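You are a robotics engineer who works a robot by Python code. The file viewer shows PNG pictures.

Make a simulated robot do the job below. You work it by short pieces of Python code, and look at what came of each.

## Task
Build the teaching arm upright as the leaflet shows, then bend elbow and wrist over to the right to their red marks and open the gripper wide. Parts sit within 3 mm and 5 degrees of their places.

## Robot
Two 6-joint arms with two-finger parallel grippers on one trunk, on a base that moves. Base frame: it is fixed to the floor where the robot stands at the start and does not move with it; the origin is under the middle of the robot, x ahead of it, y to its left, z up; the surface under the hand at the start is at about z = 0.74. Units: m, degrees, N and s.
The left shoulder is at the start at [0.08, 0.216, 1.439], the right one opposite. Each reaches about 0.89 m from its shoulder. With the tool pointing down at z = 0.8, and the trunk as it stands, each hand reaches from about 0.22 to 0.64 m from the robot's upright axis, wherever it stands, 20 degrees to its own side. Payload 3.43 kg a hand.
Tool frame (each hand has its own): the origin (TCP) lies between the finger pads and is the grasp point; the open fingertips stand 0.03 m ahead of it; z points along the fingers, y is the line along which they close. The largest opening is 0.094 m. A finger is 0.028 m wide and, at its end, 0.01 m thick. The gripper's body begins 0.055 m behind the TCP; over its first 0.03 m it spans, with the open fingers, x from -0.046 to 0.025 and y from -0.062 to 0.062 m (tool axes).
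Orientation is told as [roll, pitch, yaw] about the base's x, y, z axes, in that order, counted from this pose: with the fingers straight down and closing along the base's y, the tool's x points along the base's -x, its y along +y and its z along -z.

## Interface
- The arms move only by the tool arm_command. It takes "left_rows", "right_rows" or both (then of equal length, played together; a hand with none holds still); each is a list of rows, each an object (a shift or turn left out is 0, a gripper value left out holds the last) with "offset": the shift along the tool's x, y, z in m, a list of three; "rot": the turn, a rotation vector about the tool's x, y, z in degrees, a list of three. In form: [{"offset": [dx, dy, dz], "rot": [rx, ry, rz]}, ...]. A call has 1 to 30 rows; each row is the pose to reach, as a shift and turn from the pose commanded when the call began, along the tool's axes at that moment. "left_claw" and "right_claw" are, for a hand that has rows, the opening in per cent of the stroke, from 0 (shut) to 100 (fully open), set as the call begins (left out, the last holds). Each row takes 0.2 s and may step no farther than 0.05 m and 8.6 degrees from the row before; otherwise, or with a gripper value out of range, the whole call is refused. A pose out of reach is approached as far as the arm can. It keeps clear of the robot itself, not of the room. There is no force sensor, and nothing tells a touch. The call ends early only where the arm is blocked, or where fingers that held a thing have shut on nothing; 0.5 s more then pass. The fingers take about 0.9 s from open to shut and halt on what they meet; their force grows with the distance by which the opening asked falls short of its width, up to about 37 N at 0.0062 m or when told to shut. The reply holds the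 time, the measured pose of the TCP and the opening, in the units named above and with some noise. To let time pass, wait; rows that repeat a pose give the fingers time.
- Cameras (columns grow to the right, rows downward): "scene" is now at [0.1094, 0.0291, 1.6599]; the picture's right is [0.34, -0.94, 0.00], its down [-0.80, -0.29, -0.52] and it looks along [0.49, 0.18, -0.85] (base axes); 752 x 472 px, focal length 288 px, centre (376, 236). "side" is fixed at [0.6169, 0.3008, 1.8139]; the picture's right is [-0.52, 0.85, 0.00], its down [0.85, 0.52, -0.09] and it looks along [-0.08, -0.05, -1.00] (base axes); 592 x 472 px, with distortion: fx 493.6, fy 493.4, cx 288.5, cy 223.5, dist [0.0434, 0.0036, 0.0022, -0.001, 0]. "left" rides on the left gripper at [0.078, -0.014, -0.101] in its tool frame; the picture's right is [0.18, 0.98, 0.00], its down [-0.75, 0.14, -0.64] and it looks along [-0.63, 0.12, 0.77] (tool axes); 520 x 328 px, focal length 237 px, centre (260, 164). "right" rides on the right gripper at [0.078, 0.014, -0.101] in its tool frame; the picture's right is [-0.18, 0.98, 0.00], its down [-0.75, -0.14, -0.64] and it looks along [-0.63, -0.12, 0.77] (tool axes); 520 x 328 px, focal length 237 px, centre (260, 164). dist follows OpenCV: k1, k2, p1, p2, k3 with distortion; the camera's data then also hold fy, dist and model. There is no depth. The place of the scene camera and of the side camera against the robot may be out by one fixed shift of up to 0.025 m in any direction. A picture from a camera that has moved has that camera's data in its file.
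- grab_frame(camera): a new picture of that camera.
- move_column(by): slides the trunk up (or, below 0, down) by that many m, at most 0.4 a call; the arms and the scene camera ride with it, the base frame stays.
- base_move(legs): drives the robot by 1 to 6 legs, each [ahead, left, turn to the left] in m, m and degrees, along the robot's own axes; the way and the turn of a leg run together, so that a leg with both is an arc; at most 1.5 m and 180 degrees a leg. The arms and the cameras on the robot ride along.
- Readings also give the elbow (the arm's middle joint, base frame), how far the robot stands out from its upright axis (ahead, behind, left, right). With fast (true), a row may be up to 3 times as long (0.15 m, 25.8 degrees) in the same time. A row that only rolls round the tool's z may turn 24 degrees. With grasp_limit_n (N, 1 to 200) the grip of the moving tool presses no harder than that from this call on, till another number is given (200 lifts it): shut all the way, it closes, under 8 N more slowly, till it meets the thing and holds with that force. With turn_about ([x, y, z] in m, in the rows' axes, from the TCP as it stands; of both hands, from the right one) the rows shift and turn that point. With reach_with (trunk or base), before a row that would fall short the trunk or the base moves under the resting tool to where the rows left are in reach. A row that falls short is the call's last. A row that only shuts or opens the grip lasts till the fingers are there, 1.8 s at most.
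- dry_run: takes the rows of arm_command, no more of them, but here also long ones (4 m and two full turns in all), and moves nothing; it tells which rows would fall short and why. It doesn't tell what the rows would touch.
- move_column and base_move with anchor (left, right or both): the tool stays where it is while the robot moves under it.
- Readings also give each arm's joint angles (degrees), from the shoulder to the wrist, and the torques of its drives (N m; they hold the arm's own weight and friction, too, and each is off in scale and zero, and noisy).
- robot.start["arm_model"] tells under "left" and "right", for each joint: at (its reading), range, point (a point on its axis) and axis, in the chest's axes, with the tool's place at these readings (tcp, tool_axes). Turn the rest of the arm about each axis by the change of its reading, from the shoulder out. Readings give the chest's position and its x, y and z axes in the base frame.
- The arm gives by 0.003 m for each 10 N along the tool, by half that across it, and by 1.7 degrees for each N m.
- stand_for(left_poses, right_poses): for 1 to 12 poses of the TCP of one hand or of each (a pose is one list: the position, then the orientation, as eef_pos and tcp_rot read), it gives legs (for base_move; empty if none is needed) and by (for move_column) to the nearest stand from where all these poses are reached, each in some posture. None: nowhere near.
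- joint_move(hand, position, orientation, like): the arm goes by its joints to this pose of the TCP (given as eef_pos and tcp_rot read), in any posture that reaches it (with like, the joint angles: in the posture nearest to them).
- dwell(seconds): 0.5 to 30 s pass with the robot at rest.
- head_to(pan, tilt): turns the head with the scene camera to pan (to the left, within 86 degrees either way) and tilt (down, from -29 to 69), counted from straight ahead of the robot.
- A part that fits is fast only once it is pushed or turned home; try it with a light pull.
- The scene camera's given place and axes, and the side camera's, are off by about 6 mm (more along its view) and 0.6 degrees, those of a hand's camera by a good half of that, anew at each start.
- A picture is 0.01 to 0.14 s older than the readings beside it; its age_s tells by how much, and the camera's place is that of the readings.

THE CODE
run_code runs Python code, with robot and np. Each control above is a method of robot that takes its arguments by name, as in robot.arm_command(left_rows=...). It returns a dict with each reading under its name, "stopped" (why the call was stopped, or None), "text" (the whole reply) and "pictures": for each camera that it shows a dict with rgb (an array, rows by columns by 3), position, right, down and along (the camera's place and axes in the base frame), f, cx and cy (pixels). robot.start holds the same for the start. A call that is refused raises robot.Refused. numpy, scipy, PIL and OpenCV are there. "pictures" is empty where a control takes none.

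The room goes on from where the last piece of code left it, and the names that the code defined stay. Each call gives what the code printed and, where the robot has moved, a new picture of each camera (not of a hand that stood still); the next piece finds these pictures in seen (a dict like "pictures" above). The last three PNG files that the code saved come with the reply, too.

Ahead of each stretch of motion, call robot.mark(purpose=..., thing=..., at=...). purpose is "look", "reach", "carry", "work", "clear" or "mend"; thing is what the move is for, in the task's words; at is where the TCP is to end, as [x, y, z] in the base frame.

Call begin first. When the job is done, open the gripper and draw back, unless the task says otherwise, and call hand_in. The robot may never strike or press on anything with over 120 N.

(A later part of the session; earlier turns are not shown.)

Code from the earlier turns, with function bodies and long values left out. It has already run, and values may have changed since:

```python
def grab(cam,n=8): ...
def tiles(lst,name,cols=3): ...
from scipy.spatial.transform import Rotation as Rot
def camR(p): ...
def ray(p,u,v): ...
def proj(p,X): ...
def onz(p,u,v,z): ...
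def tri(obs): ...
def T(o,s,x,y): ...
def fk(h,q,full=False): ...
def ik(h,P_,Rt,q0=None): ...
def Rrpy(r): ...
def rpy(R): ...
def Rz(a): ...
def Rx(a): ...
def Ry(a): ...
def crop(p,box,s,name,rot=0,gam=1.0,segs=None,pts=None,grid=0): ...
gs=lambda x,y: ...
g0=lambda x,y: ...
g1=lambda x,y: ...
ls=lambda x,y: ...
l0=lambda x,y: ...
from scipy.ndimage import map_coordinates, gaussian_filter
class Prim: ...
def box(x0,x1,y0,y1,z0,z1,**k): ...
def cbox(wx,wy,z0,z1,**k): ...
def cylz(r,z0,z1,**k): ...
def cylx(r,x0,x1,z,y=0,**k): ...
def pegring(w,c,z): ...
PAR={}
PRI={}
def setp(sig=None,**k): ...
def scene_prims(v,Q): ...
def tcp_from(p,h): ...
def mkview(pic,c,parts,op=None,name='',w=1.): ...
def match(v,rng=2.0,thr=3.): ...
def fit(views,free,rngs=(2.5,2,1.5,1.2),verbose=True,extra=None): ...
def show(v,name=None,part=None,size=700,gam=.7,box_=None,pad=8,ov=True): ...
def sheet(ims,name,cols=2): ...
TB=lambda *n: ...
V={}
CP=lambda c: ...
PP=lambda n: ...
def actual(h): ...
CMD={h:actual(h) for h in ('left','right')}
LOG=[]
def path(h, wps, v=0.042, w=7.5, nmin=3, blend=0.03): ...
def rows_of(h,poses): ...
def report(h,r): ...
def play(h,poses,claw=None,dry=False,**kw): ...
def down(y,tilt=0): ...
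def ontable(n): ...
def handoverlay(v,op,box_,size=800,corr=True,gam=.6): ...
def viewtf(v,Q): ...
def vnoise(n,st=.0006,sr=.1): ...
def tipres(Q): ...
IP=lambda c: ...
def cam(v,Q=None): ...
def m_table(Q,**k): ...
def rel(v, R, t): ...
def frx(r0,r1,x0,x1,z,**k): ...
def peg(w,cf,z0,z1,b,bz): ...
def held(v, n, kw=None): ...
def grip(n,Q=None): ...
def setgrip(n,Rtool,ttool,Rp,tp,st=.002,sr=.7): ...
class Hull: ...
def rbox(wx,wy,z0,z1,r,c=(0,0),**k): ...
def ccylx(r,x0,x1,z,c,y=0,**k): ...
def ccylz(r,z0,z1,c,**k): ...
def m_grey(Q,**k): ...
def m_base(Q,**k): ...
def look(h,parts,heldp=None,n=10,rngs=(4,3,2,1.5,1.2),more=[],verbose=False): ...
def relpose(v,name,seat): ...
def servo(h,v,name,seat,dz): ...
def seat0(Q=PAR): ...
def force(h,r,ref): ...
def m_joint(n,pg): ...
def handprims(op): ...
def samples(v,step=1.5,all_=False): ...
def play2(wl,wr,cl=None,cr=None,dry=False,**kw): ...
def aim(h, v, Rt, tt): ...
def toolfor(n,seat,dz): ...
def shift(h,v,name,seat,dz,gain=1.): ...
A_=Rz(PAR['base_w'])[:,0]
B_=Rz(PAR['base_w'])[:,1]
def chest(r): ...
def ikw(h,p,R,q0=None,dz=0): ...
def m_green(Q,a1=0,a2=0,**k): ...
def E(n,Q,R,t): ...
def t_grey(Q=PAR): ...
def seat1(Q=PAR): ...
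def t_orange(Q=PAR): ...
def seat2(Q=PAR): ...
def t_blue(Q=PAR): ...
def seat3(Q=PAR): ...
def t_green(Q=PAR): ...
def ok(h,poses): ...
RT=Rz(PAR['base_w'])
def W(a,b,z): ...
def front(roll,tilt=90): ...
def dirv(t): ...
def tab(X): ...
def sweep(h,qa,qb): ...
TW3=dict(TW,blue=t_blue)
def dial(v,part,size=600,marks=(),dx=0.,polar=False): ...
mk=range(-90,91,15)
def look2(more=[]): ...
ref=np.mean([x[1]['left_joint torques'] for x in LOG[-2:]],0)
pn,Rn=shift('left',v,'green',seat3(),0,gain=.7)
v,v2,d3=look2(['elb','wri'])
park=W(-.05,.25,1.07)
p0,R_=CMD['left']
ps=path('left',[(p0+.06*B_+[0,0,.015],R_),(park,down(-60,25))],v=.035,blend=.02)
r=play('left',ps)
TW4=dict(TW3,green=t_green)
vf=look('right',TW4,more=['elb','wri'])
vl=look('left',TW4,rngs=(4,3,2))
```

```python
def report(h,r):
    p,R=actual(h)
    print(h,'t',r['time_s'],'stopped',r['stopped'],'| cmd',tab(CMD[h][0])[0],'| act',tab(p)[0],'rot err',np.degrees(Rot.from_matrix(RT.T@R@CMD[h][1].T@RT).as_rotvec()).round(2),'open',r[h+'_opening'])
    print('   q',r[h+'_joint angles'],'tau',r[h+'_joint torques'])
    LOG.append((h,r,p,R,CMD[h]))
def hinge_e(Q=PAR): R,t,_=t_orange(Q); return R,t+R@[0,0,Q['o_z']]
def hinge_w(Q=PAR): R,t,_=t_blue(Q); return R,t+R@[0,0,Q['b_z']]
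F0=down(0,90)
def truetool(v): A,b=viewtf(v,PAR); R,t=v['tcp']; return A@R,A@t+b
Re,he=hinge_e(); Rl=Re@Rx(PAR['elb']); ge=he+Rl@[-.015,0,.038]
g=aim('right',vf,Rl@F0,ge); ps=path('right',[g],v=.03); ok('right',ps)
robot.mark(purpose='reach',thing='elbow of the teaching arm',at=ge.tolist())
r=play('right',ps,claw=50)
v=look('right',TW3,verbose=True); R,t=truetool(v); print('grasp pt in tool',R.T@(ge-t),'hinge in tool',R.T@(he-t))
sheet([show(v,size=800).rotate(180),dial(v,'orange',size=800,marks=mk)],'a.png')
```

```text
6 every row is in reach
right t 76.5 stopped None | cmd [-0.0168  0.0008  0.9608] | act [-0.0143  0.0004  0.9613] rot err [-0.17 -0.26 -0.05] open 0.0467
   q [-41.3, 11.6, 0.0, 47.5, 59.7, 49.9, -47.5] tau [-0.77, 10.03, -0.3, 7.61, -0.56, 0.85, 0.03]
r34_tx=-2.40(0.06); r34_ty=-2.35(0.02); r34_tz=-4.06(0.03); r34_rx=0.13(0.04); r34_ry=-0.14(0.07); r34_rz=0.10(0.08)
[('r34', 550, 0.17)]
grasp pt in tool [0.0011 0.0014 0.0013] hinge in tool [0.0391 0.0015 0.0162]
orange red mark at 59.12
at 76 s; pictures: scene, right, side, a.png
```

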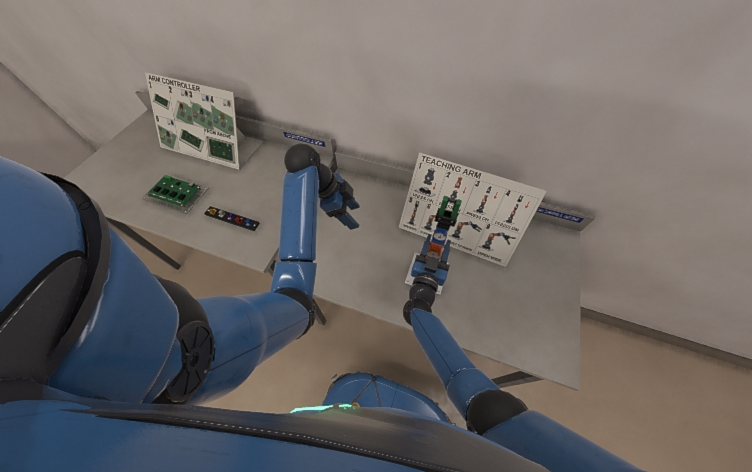

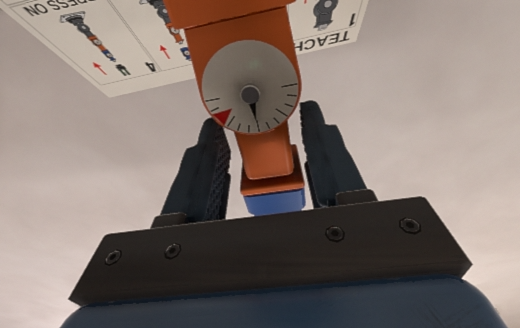

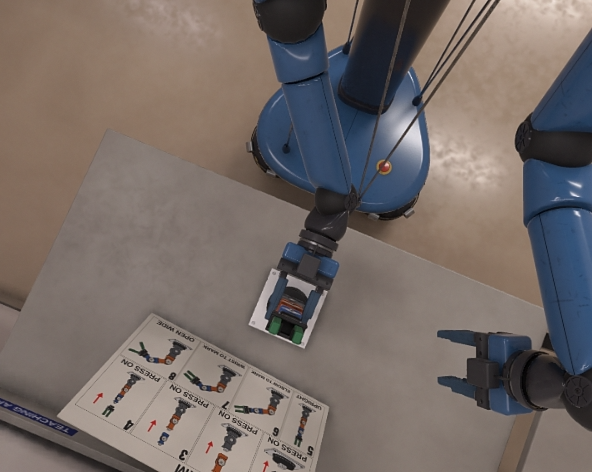

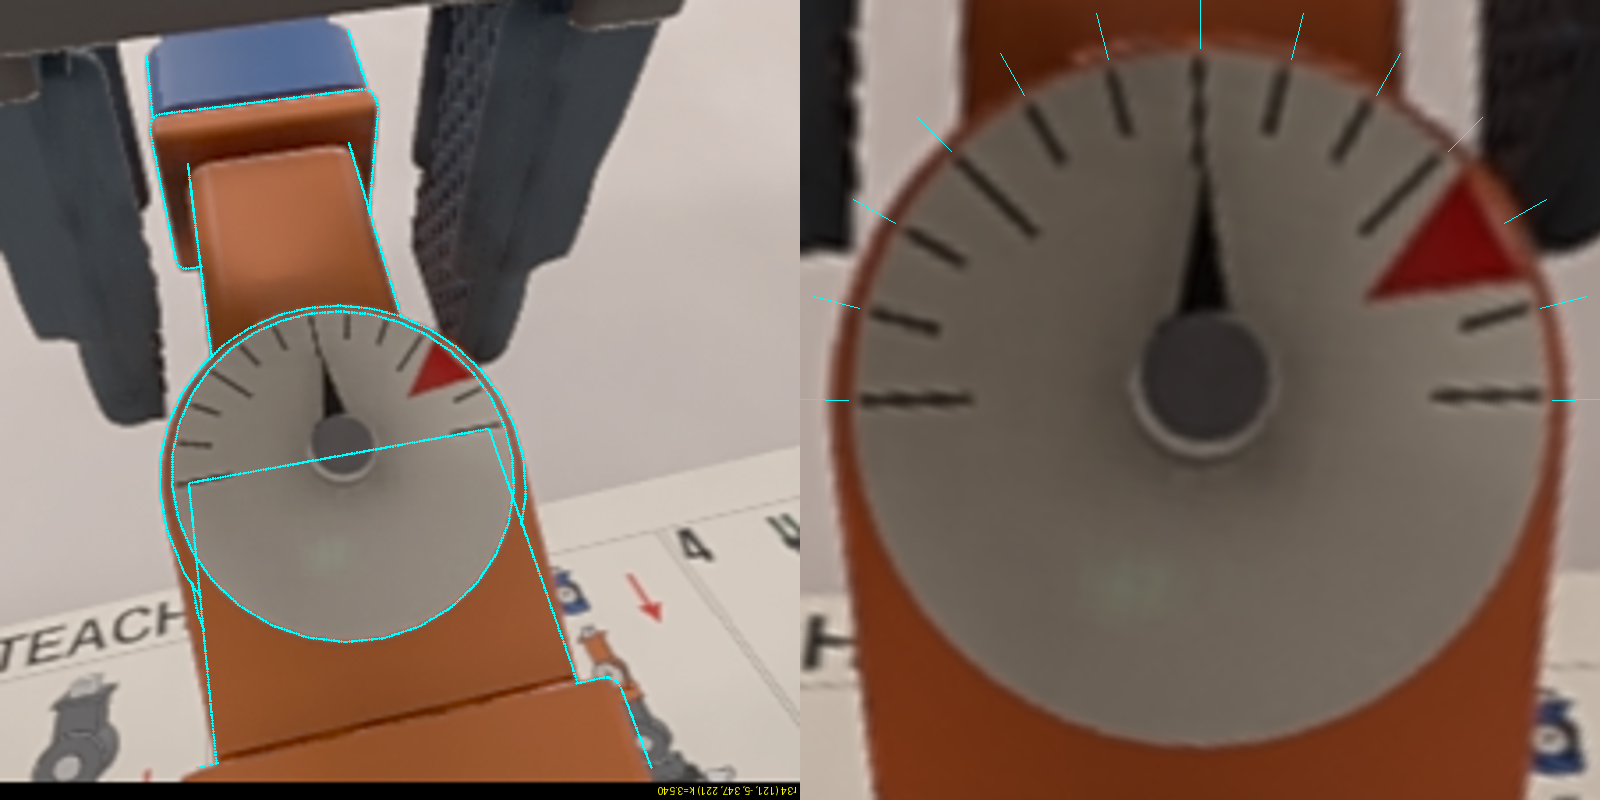

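```python
ref=np.array(r['right_joint torques'])
p,Rc=CMD['right']; g=(p+Rc@[.0008,.0012,0],Rc)
r=play('right',[g],claw=0); force('right',r,ref)
v=look('right',TW3,more=['elb']); R,t=truetool(v); ht=R.T@(he-t); axt=R.T@Re[:,0]; print('hinge in tool',ht,axt,'elb',PAR['elb'])
assert .022<r['right_opening']<.032
def arc(h,base,ht,axt,a0,a1,w=5.):
    p,Rc=base; c=p+Rc@ht; ax=Rc@axt; L=abs(a1-a0)/w; n=max(2,int(np.ceil(L+min(L,1.5)))); ta=min(1.5,n/2); t=np.arange(1,n+1.); vm=1/(n-ta)
    u=np.where(t<ta,.5*vm*t*t/ta,np.where(t>n-ta,1-.5*vm*(n-t)**2/ta,vm*(t-ta/2))); out=[]
    for a in a0+(a1-a0)*u:
        D=Rot.from_rotvec(ax*np.radians(a)).as_matrix(); out.append((c+D@(p-c),D@Rc))
    return out
base=CMD['right']; e0=PAR['elb']; ok('right',arc('right',base,ht,axt,0,62))
robot.mark(purpose='work',thing='bend the elbow to its red mark',at=arc('right',base,ht,axt,0,60)[-1][0].tolist())
r=play('right',arc('right',base,ht,axt,0,35)); force('right',r,ref)
setp(3.,elb=e0+34)
v=look('right',TW3,more=['elb'],rngs=(6,5,4,3,2,1.5),verbose=True); R,t=truetool(v); print('hinge in tool',R.T@(he-t))
sheet([show(v,size=800).rotate(180),dial(v,'orange',size=800,marks=mk)],'a.png')
```

```text
right t 77.3 stopped None | cmd [-0.0167  0.002   0.96  ] | act [-0.014   0.0008  0.9598] rot err [ 0.03 -0.29 -0.18] open 0.0314
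   q [-41.6, 12.0, 0.0, 46.7, 59.8, 50.4, -47.2] tau [-1.89, 10.45, -0.13, 5.83, -0.76, 0.14, 0.07]
   force on tool (ahead,left,up) [ 0.6 -3.1  2. ] dtau [-1.12  0.42 -1.78 -0.2  -0.71  0.04]
hinge in tool [ 0.0382 -0.0003  0.0156] [0.0033 0.0049 1.    ] elb -0.07858512541918103
14 every row is in reach
right t 79.5 stopped None | cmd [-0.0168 -0.0199  0.9531] | act [-0.0137 -0.0218  0.9524] rot err [-0.59 -0.35 -0.1 ] open 0.0314
   q [-38.9, 10.2, 0.0, 47.7, 56.7, 48.8, -10.3] tau [-1.91, 10.56, -0.24, 5.57, -0.36, 0.2, 0.44]
   force on tool (ahead,left,up) [-1.8 -1.7  3.4] dtau [-1.14  0.53 -2.04  0.2  -0.65  0.41]
r36_tx=-3.17(0.05); r36_ty=-0.13(0.04); r36_tz=-2.98(0.02); r36_rx=0.34(0.05); r36_ry=0.05(0.06); r36_rz=0.21(0.07); elb=34.48(0.08)
[('r36', 607, 0.24)]
hinge in tool [ 0.038  -0.0004  0.0161]
orange red mark at 59.69
at 80 s; pictures: scene, right, side, a.png
```

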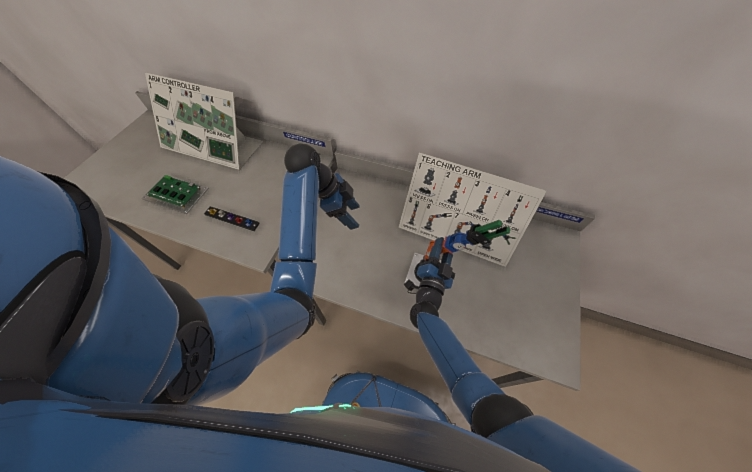

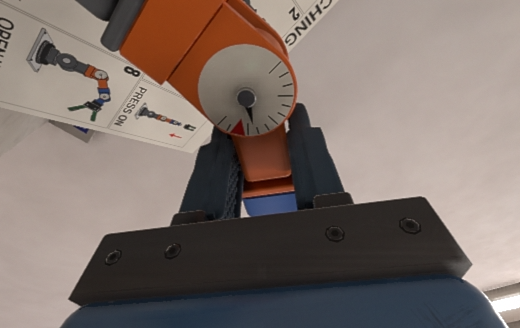

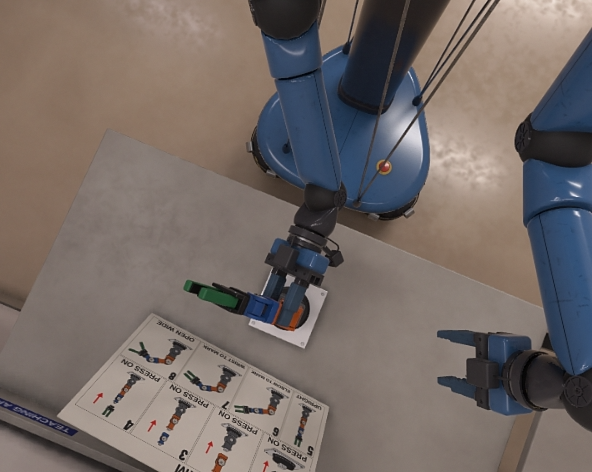

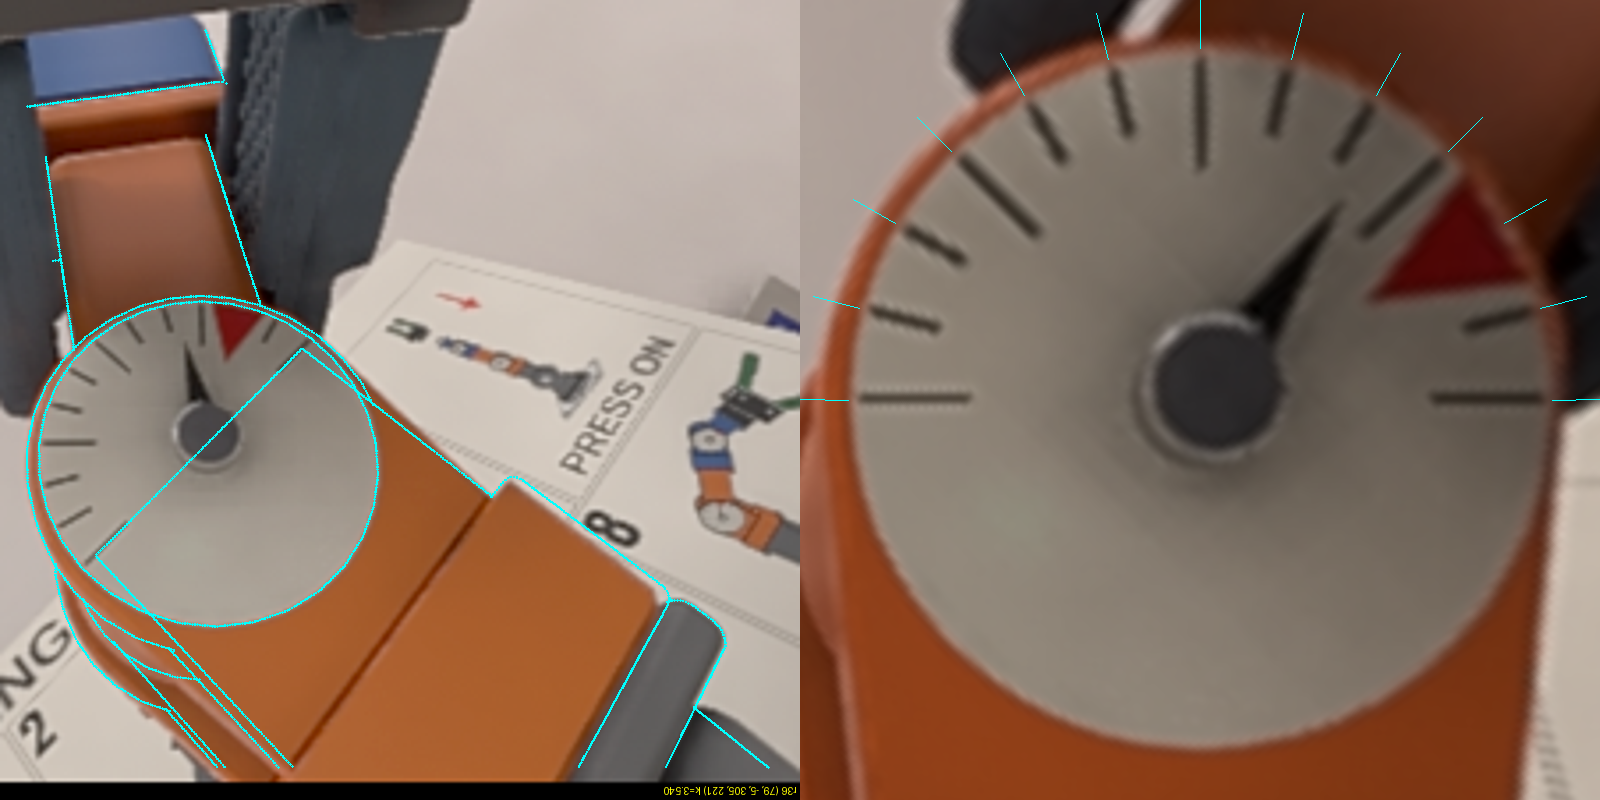

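```python
r=play('right',arc('right',base,ht,axt,35,60.5)); force('right',r,ref)
setp(3.,elb=60)
v=look('right',TW3,more=['elb'],rngs=(6,5,4,3,2,1.5),verbose=True); R,t=truetool(v); print('hinge in tool',R.T@(he-t))
sheet([show(v,size=800).rotate(180),dial(v,'orange',size=800,marks=mk)],'a.png')
crop(V['r36']['pic'],(10,10,130,130),8,'b.png',rot=145)
```

```text
right t 81.2 stopped None | cmd [-0.0169 -0.0312  0.9407] | act [-0.0153 -0.0328  0.9401] rot err [-0.53 -0.36 -0.11] open 0.0314
   q [-37.3, 10.8, 0.0, 44.0, 53.1, 49.3, 19.6] tau [-2.32, 11.18, -0.44, 6.53, -0.68, 0.7, 0.3]
   force on tool (ahead,left,up) [ 0.3 -1.4  0.3] dtau [-1.55  1.15 -1.08 -0.12 -0.15  0.27]
r37_tx=-2.78(0.07); r37_ty=-0.12(0.03); r37_tz=-3.04(0.04); r37_rx=-0.03(0.06); r37_ry=0.18(0.07); r37_rz=0.13(0.06); elb=63.23(0.11)
[('r37', 587, 0.26)]
hinge in tool [ 0.0378 -0.0002  0.0174]
orange red mark at 60.35
at 81 s; pictures: scene, right, side, a.png, b.png
```

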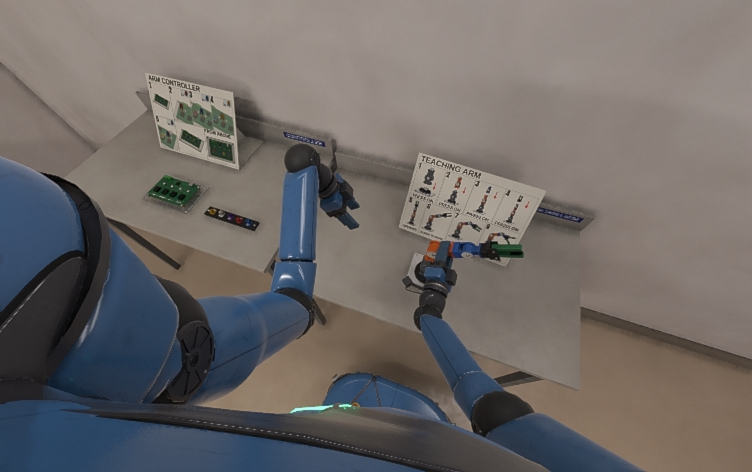

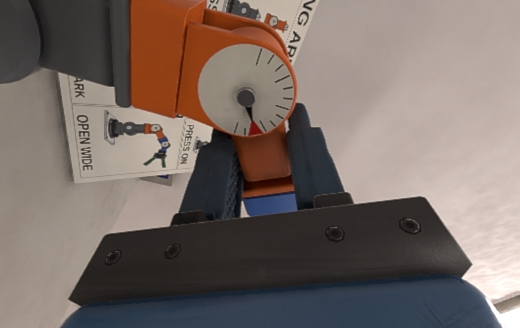

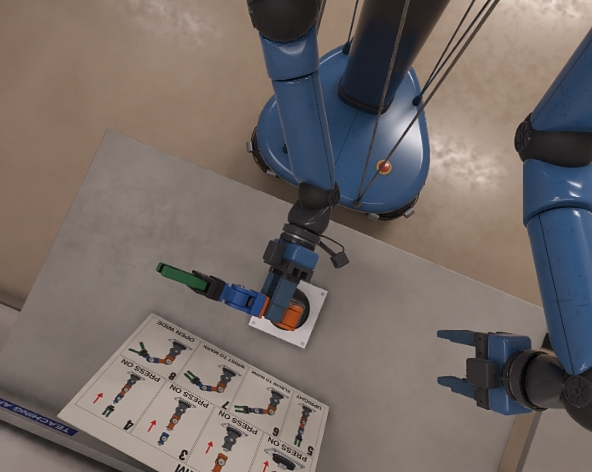

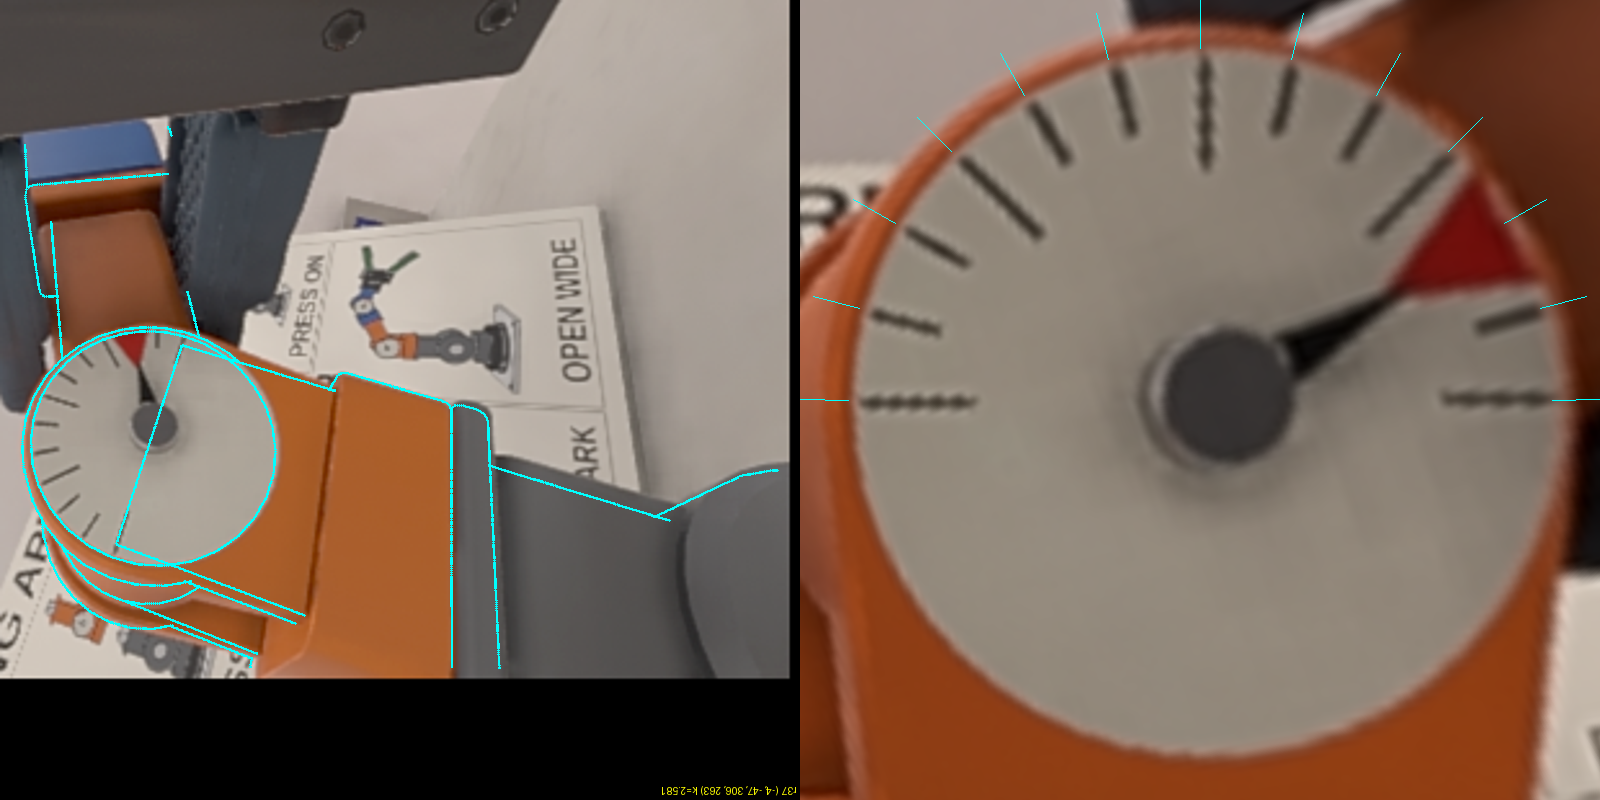

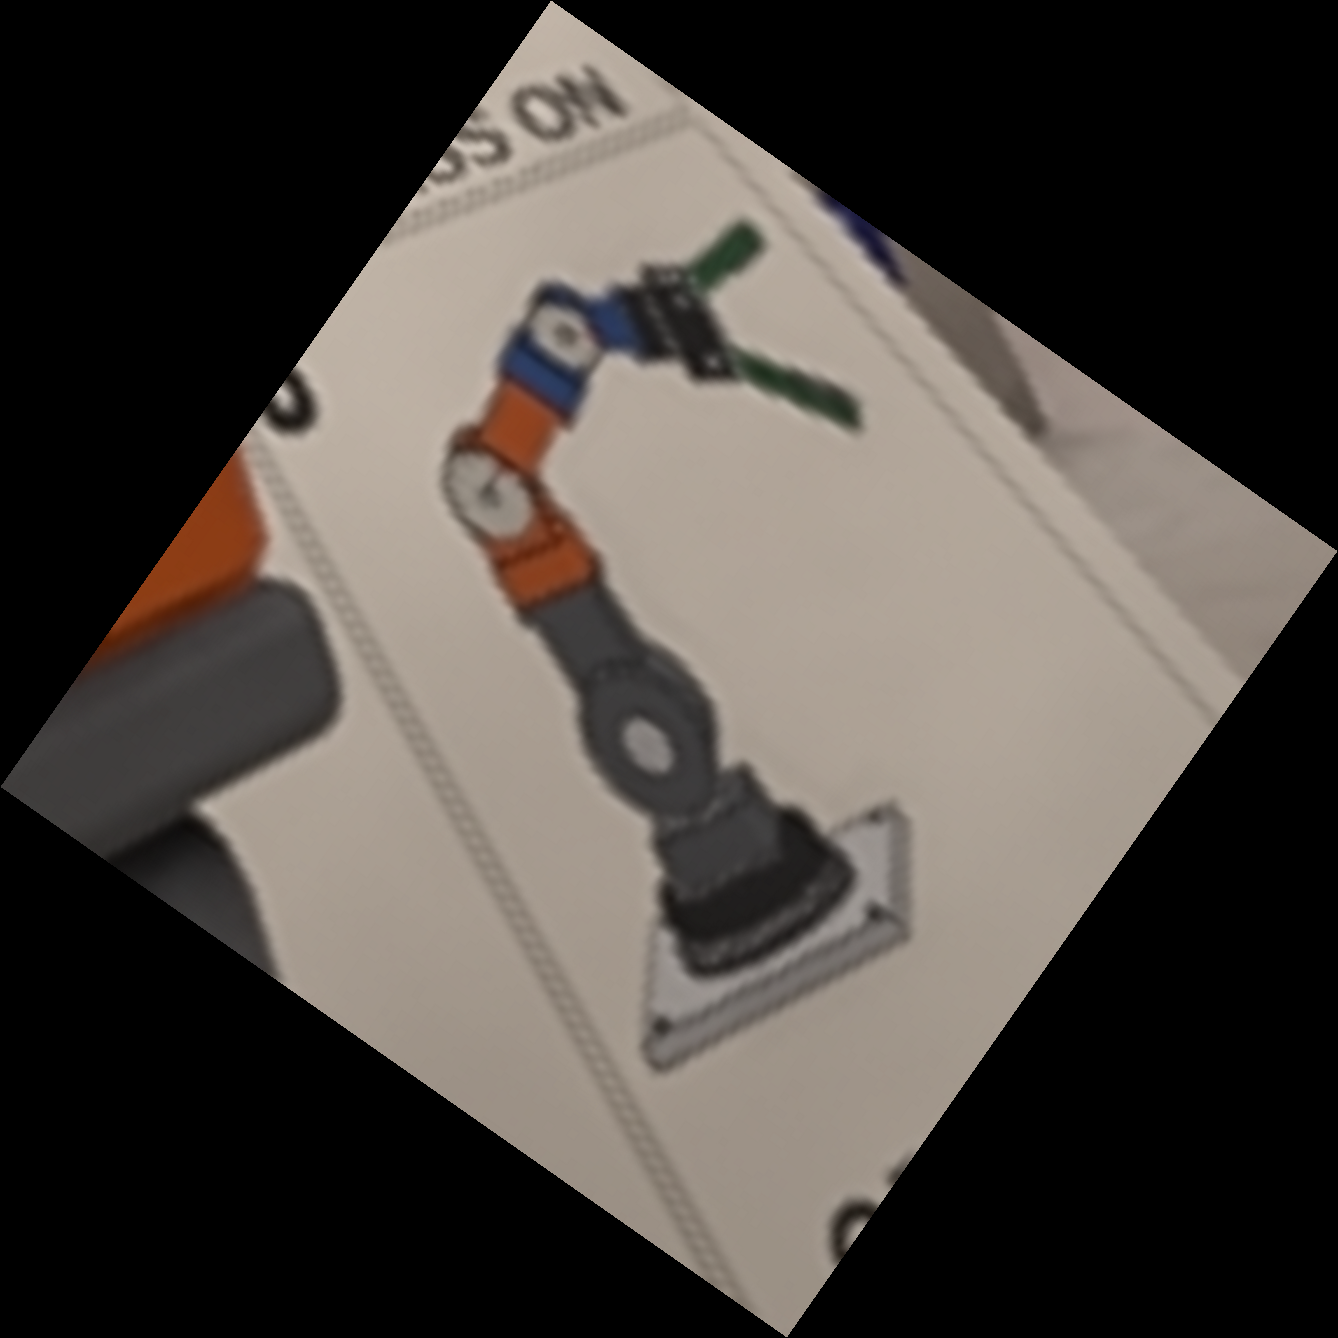

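```python
setp(1.,elb=60)
Rw,hw=hinge_w(); Rl=Rw@Rx(PAR['wri']); gw=hw+Rl@[-.015,0,.038]
robot.mark(purpose='clear',thing='elbow of the teaching arm',at=(CMD['right'][0]-.055*A_).tolist())
p0,R_=CMD['right']; r=play('right',[(p0,R_)],claw=55); assert r['right_opening']>.048
v=look('right',TW3,more=['elb'],rngs=(3,2,1.5),verbose=True)
V['s9']=mkview(grab('side',5),'side',dict(blue=t_blue,green=t_green),name='s9'); setp(1.5,wri=-.4)
fit([V['s9']],['elb','wri'],rngs=(3,2,1.5))
ims=[dial(v,'orange',marks=mk),show(V['s9'],size=600)]
Rw,hw=hinge_w(); Rl=Rw@Rx(PAR['wri']); gw=hw+Rl@[-.015,0,.038]
g=aim('right',v,Rl@F0,gw-.058*A_)
ps=path('right',[(p0-.062*A_,R_),g],v=.035,blend=.015); ok('right',ps)
robot.mark(purpose='reach',thing='wrist of the teaching arm',at=gw.tolist())
r=play('right',ps)
v=look('right',TW4,rngs=(4,3,2,1.5),verbose=True)
sheet(ims+[show(v,size=600).rotate(180),dial(v,'blue',marks=mk)],'a.png')
```

```text
right t 82.1 stopped None | cmd [-0.0169 -0.0312  0.9407] | act [-0.017  -0.0298  0.9394] rot err [-0.06 -0.09 -0.21] open 0.0517
   q [-37.7, 10.9, 0.0, 43.8, 53.5, 49.5, 19.9] tau [0.63, 11.22, -0.52, 6.86, -0.51, 0.9, -0.02]
r38_tx=0.35(0.08); r38_ty=-0.45(0.05); r38_tz=0.46(0.07); r38_rx=-0.02(0.08); r38_ry=0.05(0.08); r38_rz=-0.05(0.07); elb=58.98(0.11)
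[('r38', 359, 0.42)]
elb=60.73(0.21); wri=0.27(0.45)
[('s9', 397, 0.25)]
orange red mark at 46.13
7 every row is in reach
right t 83.8 stopped None | cmd [-0.0745 -0.1247  0.988 ] | act [-0.0738 -0.1247  0.9866] rot err [-0.12  0.21 -0.05] open 0.0517
   q [-27.8, -11.5, 0.0, 79.1, 53.2, 34.8, 13.2] tau [-0.77, 5.65, -0.38, 7.49, -0.37, 1.06, 0.01]
r39_tx=2.31(0.25); r39_ty=0.59(0.12); r39_tz=-1.95(0.15); r39_rx=0.02(0.07); r39_ry=-0.02(0.10); r39_rz=-0.01(0.09)
[('r39', 291, 0.48)]
blue red mark at 34.2
at 84 s; pictures: scene, right, side, a.png
```

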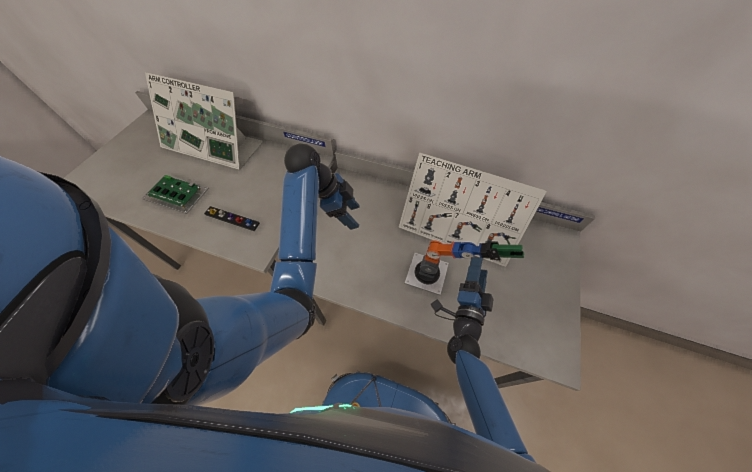

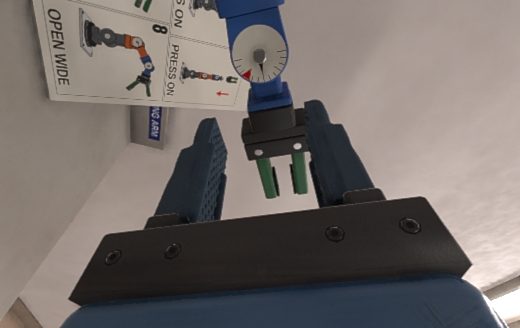

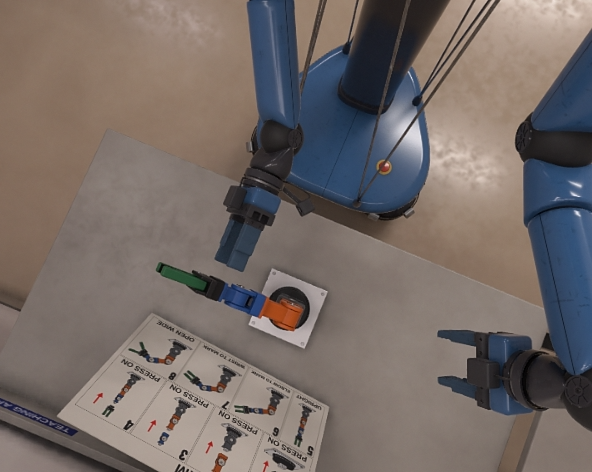

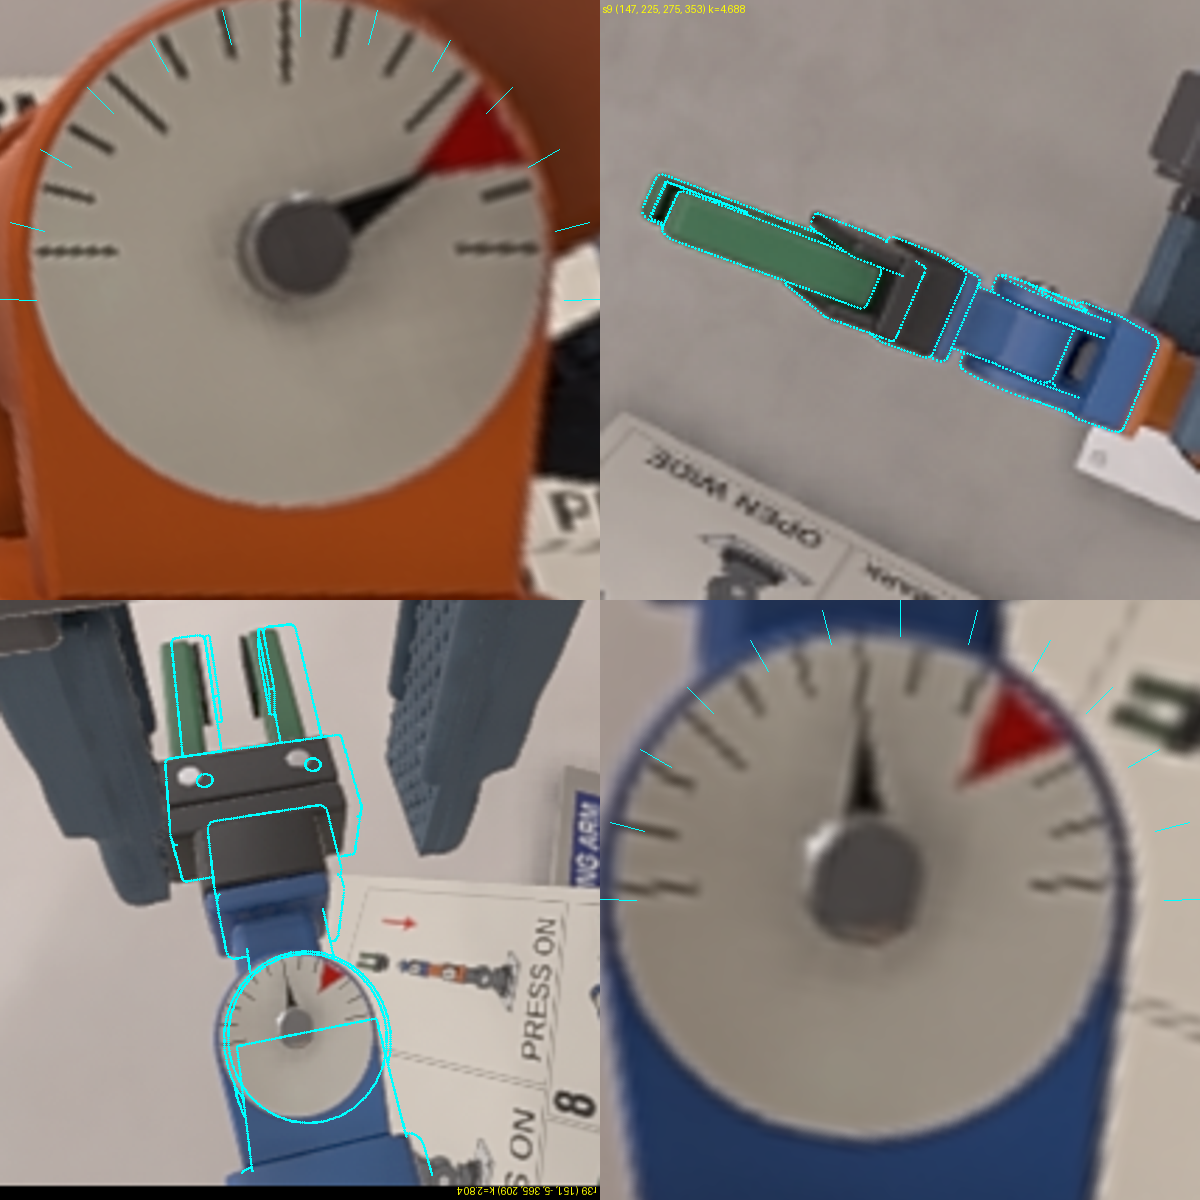

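```python
def coarse(v,span=.006,st=.0005):
    nm=v['name']; s=samples(v); c=cam(v); Vv=np.vstack([p.V for p in scene_prims(v,PAR)]); X=Vv[s['ia']]*(1-s['t'])+Vv[s['ib']]*s['t']
    n=np.c_[-s['tg'][:,1],s['tg'][:,0]]; im=gaussian_filter(v['img'],(.7,.7,0)); gy,gx=np.gradient(im,axis=(0,1)); best=(-1,None); Rt=v['tcp'][0]
    for dz in (-.002,0,.002):
      for a in np.arange(-span,span+1e-9,st):
        for b in np.arange(-span,span+1e-9,st):
            d=Rt@[a,b,dz]; uv=proj(c,X-d); i=np.clip(uv[:,1].astype(int),0,327); j=np.clip(uv[:,0].astype(int),0,519)
            sc_=np.minimum(np.linalg.norm(gx[i,j]*n[:,:1]+gy[i,j]*n[:,1:],axis=1),30).sum()
            if sc_>best[0]: best=(sc_,d)
    for k,x in zip('xyz',best[1]): PAR[f'{nm}_t{k}']+=x
def refit(v,more=[],verbose=True):
    nm=v['name']; vnoise(nm,.0015,.12)
    for k,x in zip('xyz',(-.002,-.0005,-.0033)): PAR[f'{nm}_t{k}']=PRI[f'{nm}_t{k}']=x
    coarse(v); fit([v],CP(nm)+list(more),rngs=(2.5,2,1.5,1.2),verbose=verbose); return v
def lookf(parts,more=[]): return refit(look('right',parts,rngs=None),more)
setp(.4,elb=60.3); setp(1.,wri=-.2); setp(.002,o_cw=.039,b_cw=.032)
v=refit(v,['elb','wri'])
c=cam(v); Rn_,tn,_=t_green()
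def onplane(c,u,w,R,t,x):
    o,d=ray(c,u,w); o=R.T@(o-t); d=R.T@d; return o+d*(x-o[0])/d[0]
def blob(v,u,w,r=6):
    a=v['pic']['rgb'][int(w)-r:int(w)+r+1,int(u)-r:int(u)+r+1].astype(float).mean(2); m=np.clip((a-np.median(a)-20)/30,0,1); yy,xx=np.mgrid[-r:r+1,-r:r+1]; m*=(xx**2+yy**2<=r*r)
    return int(u)+.5+(m*xx).sum()/m.sum(),int(w)+.5+(m*yy).sum()/m.sum()
for u,w in ((258,152),(297,146)): print('pin',onplane(c,*blob(v,u,w),Rn_,tn,-PAR['n_px']/2-.0005))
sheet([show(v,size=800).rotate(180),dial(v,'blue',size=800,marks=mk)],'a.png')
crop(v['pic'],(70,0,170,105),10,'b.png')
```

```text
r39_tx=-0.20(0.20); r39_ty=1.12(0.21); r39_tz=-4.12(0.38); r39_rx=-0.01(0.11); r39_ry=0.00(0.11); r39_rz=-0.02(0.10); elb=60.33(0.22); wri=-0.41(0.22)
[('r39', 542, 0.26)]
pin [-0.014  -0.0156  0.0379]
pin [-0.014   0.0162  0.0377]
blue red mark at 45.76
at 84 s; pictures: a.png, b.png
```

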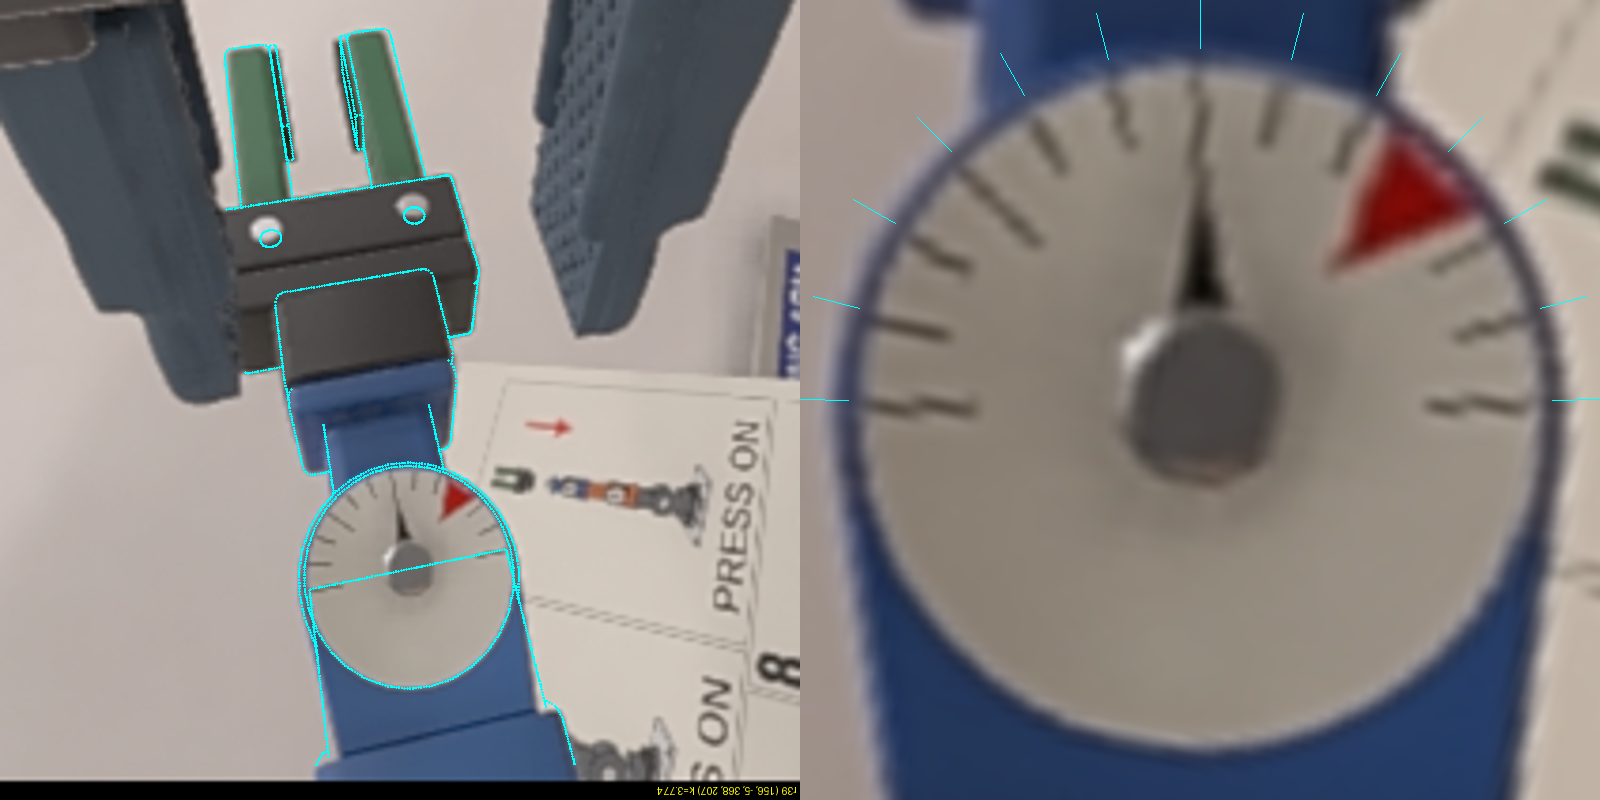

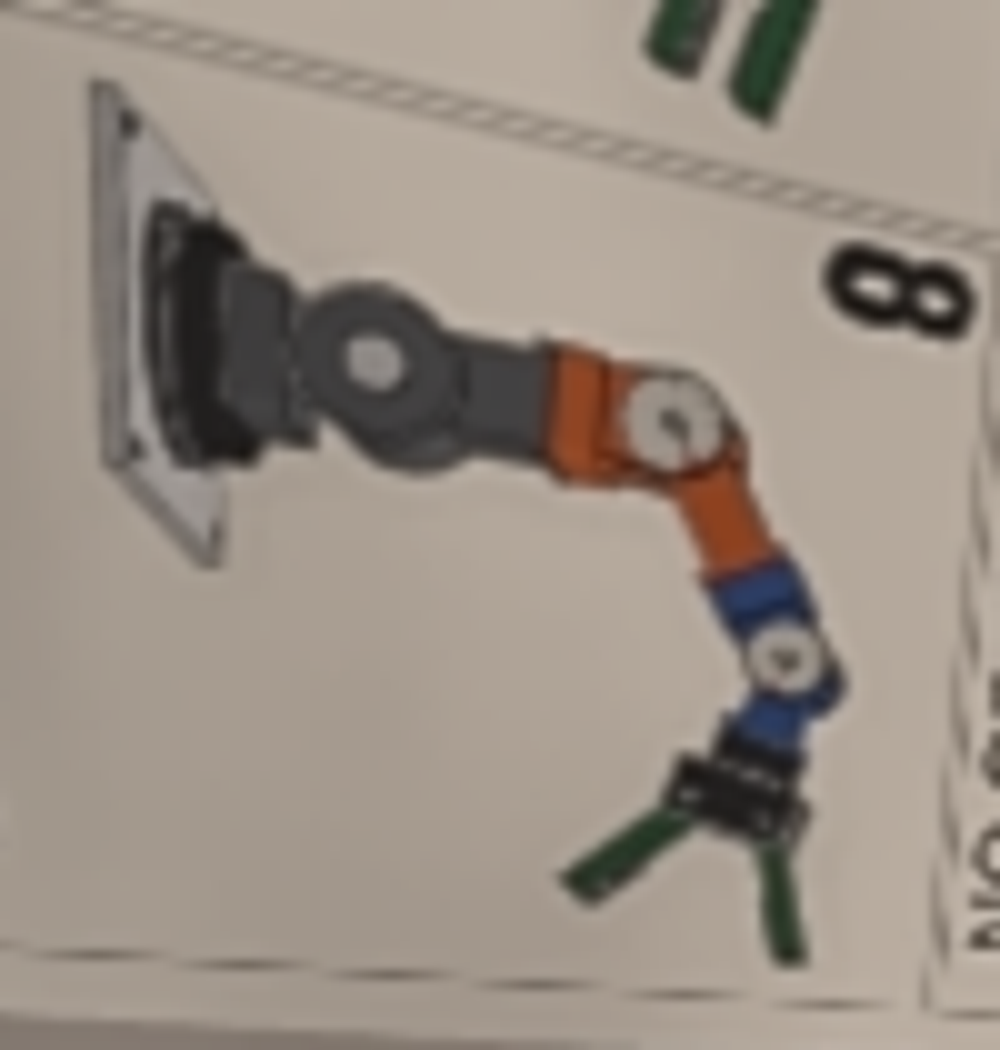

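```python
setp(.0005,n_pz=.0374)
fit([v,V['r33'],V['r24']],CP(v['name'])+CP('r33')+CP('r24'),rngs=(1.5,),verbose=False) if False else None
Rw,hw=hinge_w(); Rl=Rw@Rx(PAR['wri']); gw=hw+Rl@[-.015,0,.037]
g=aim('right',v,Rl@F0,gw); ps=path('right',[(g[0]-.035*A_,g[1]),g],v=.025,blend=.008); ok('right',ps)
r=play('right',ps)
v=lookf(TW4); R,t=truetool(v); d=R.T@(gw-t); print('grasp pt in tool',d,'hinge in tool',R.T@(hw-t))
sheet([show(v,size=800).rotate(180),dial(v,'blue',size=800,marks=mk)],'a.png')
```

```text
5 every row is in reach
right t 85.2 stopped None | cmd [-0.017  -0.1233  0.9934] | act [-0.0148 -0.1237  0.9925] rot err [0.22 0.05 0.17] open 0.0517
   q [-22.6, -4.0, 0.0, 73.1, 47.8, 30.3, 16.3] tau [-0.23, 6.87, -0.25, 7.97, -0.35, 0.87, 0.05]
r40_tx=-1.72(0.08); r40_ty=-0.73(0.03); r40_tz=-2.53(0.03); r40_rx=-0.02(0.04); r40_ry=0.07(0.08); r40_rz=0.02(0.07)
[('r40', 496, 0.21)]
grasp pt in tool [ 0.0027 -0.0008  0.0003] hinge in tool [ 0.0396 -0.0011  0.0154]
blue red mark at 45.84
at 85 s; pictures: scene, right, side, a.png
```

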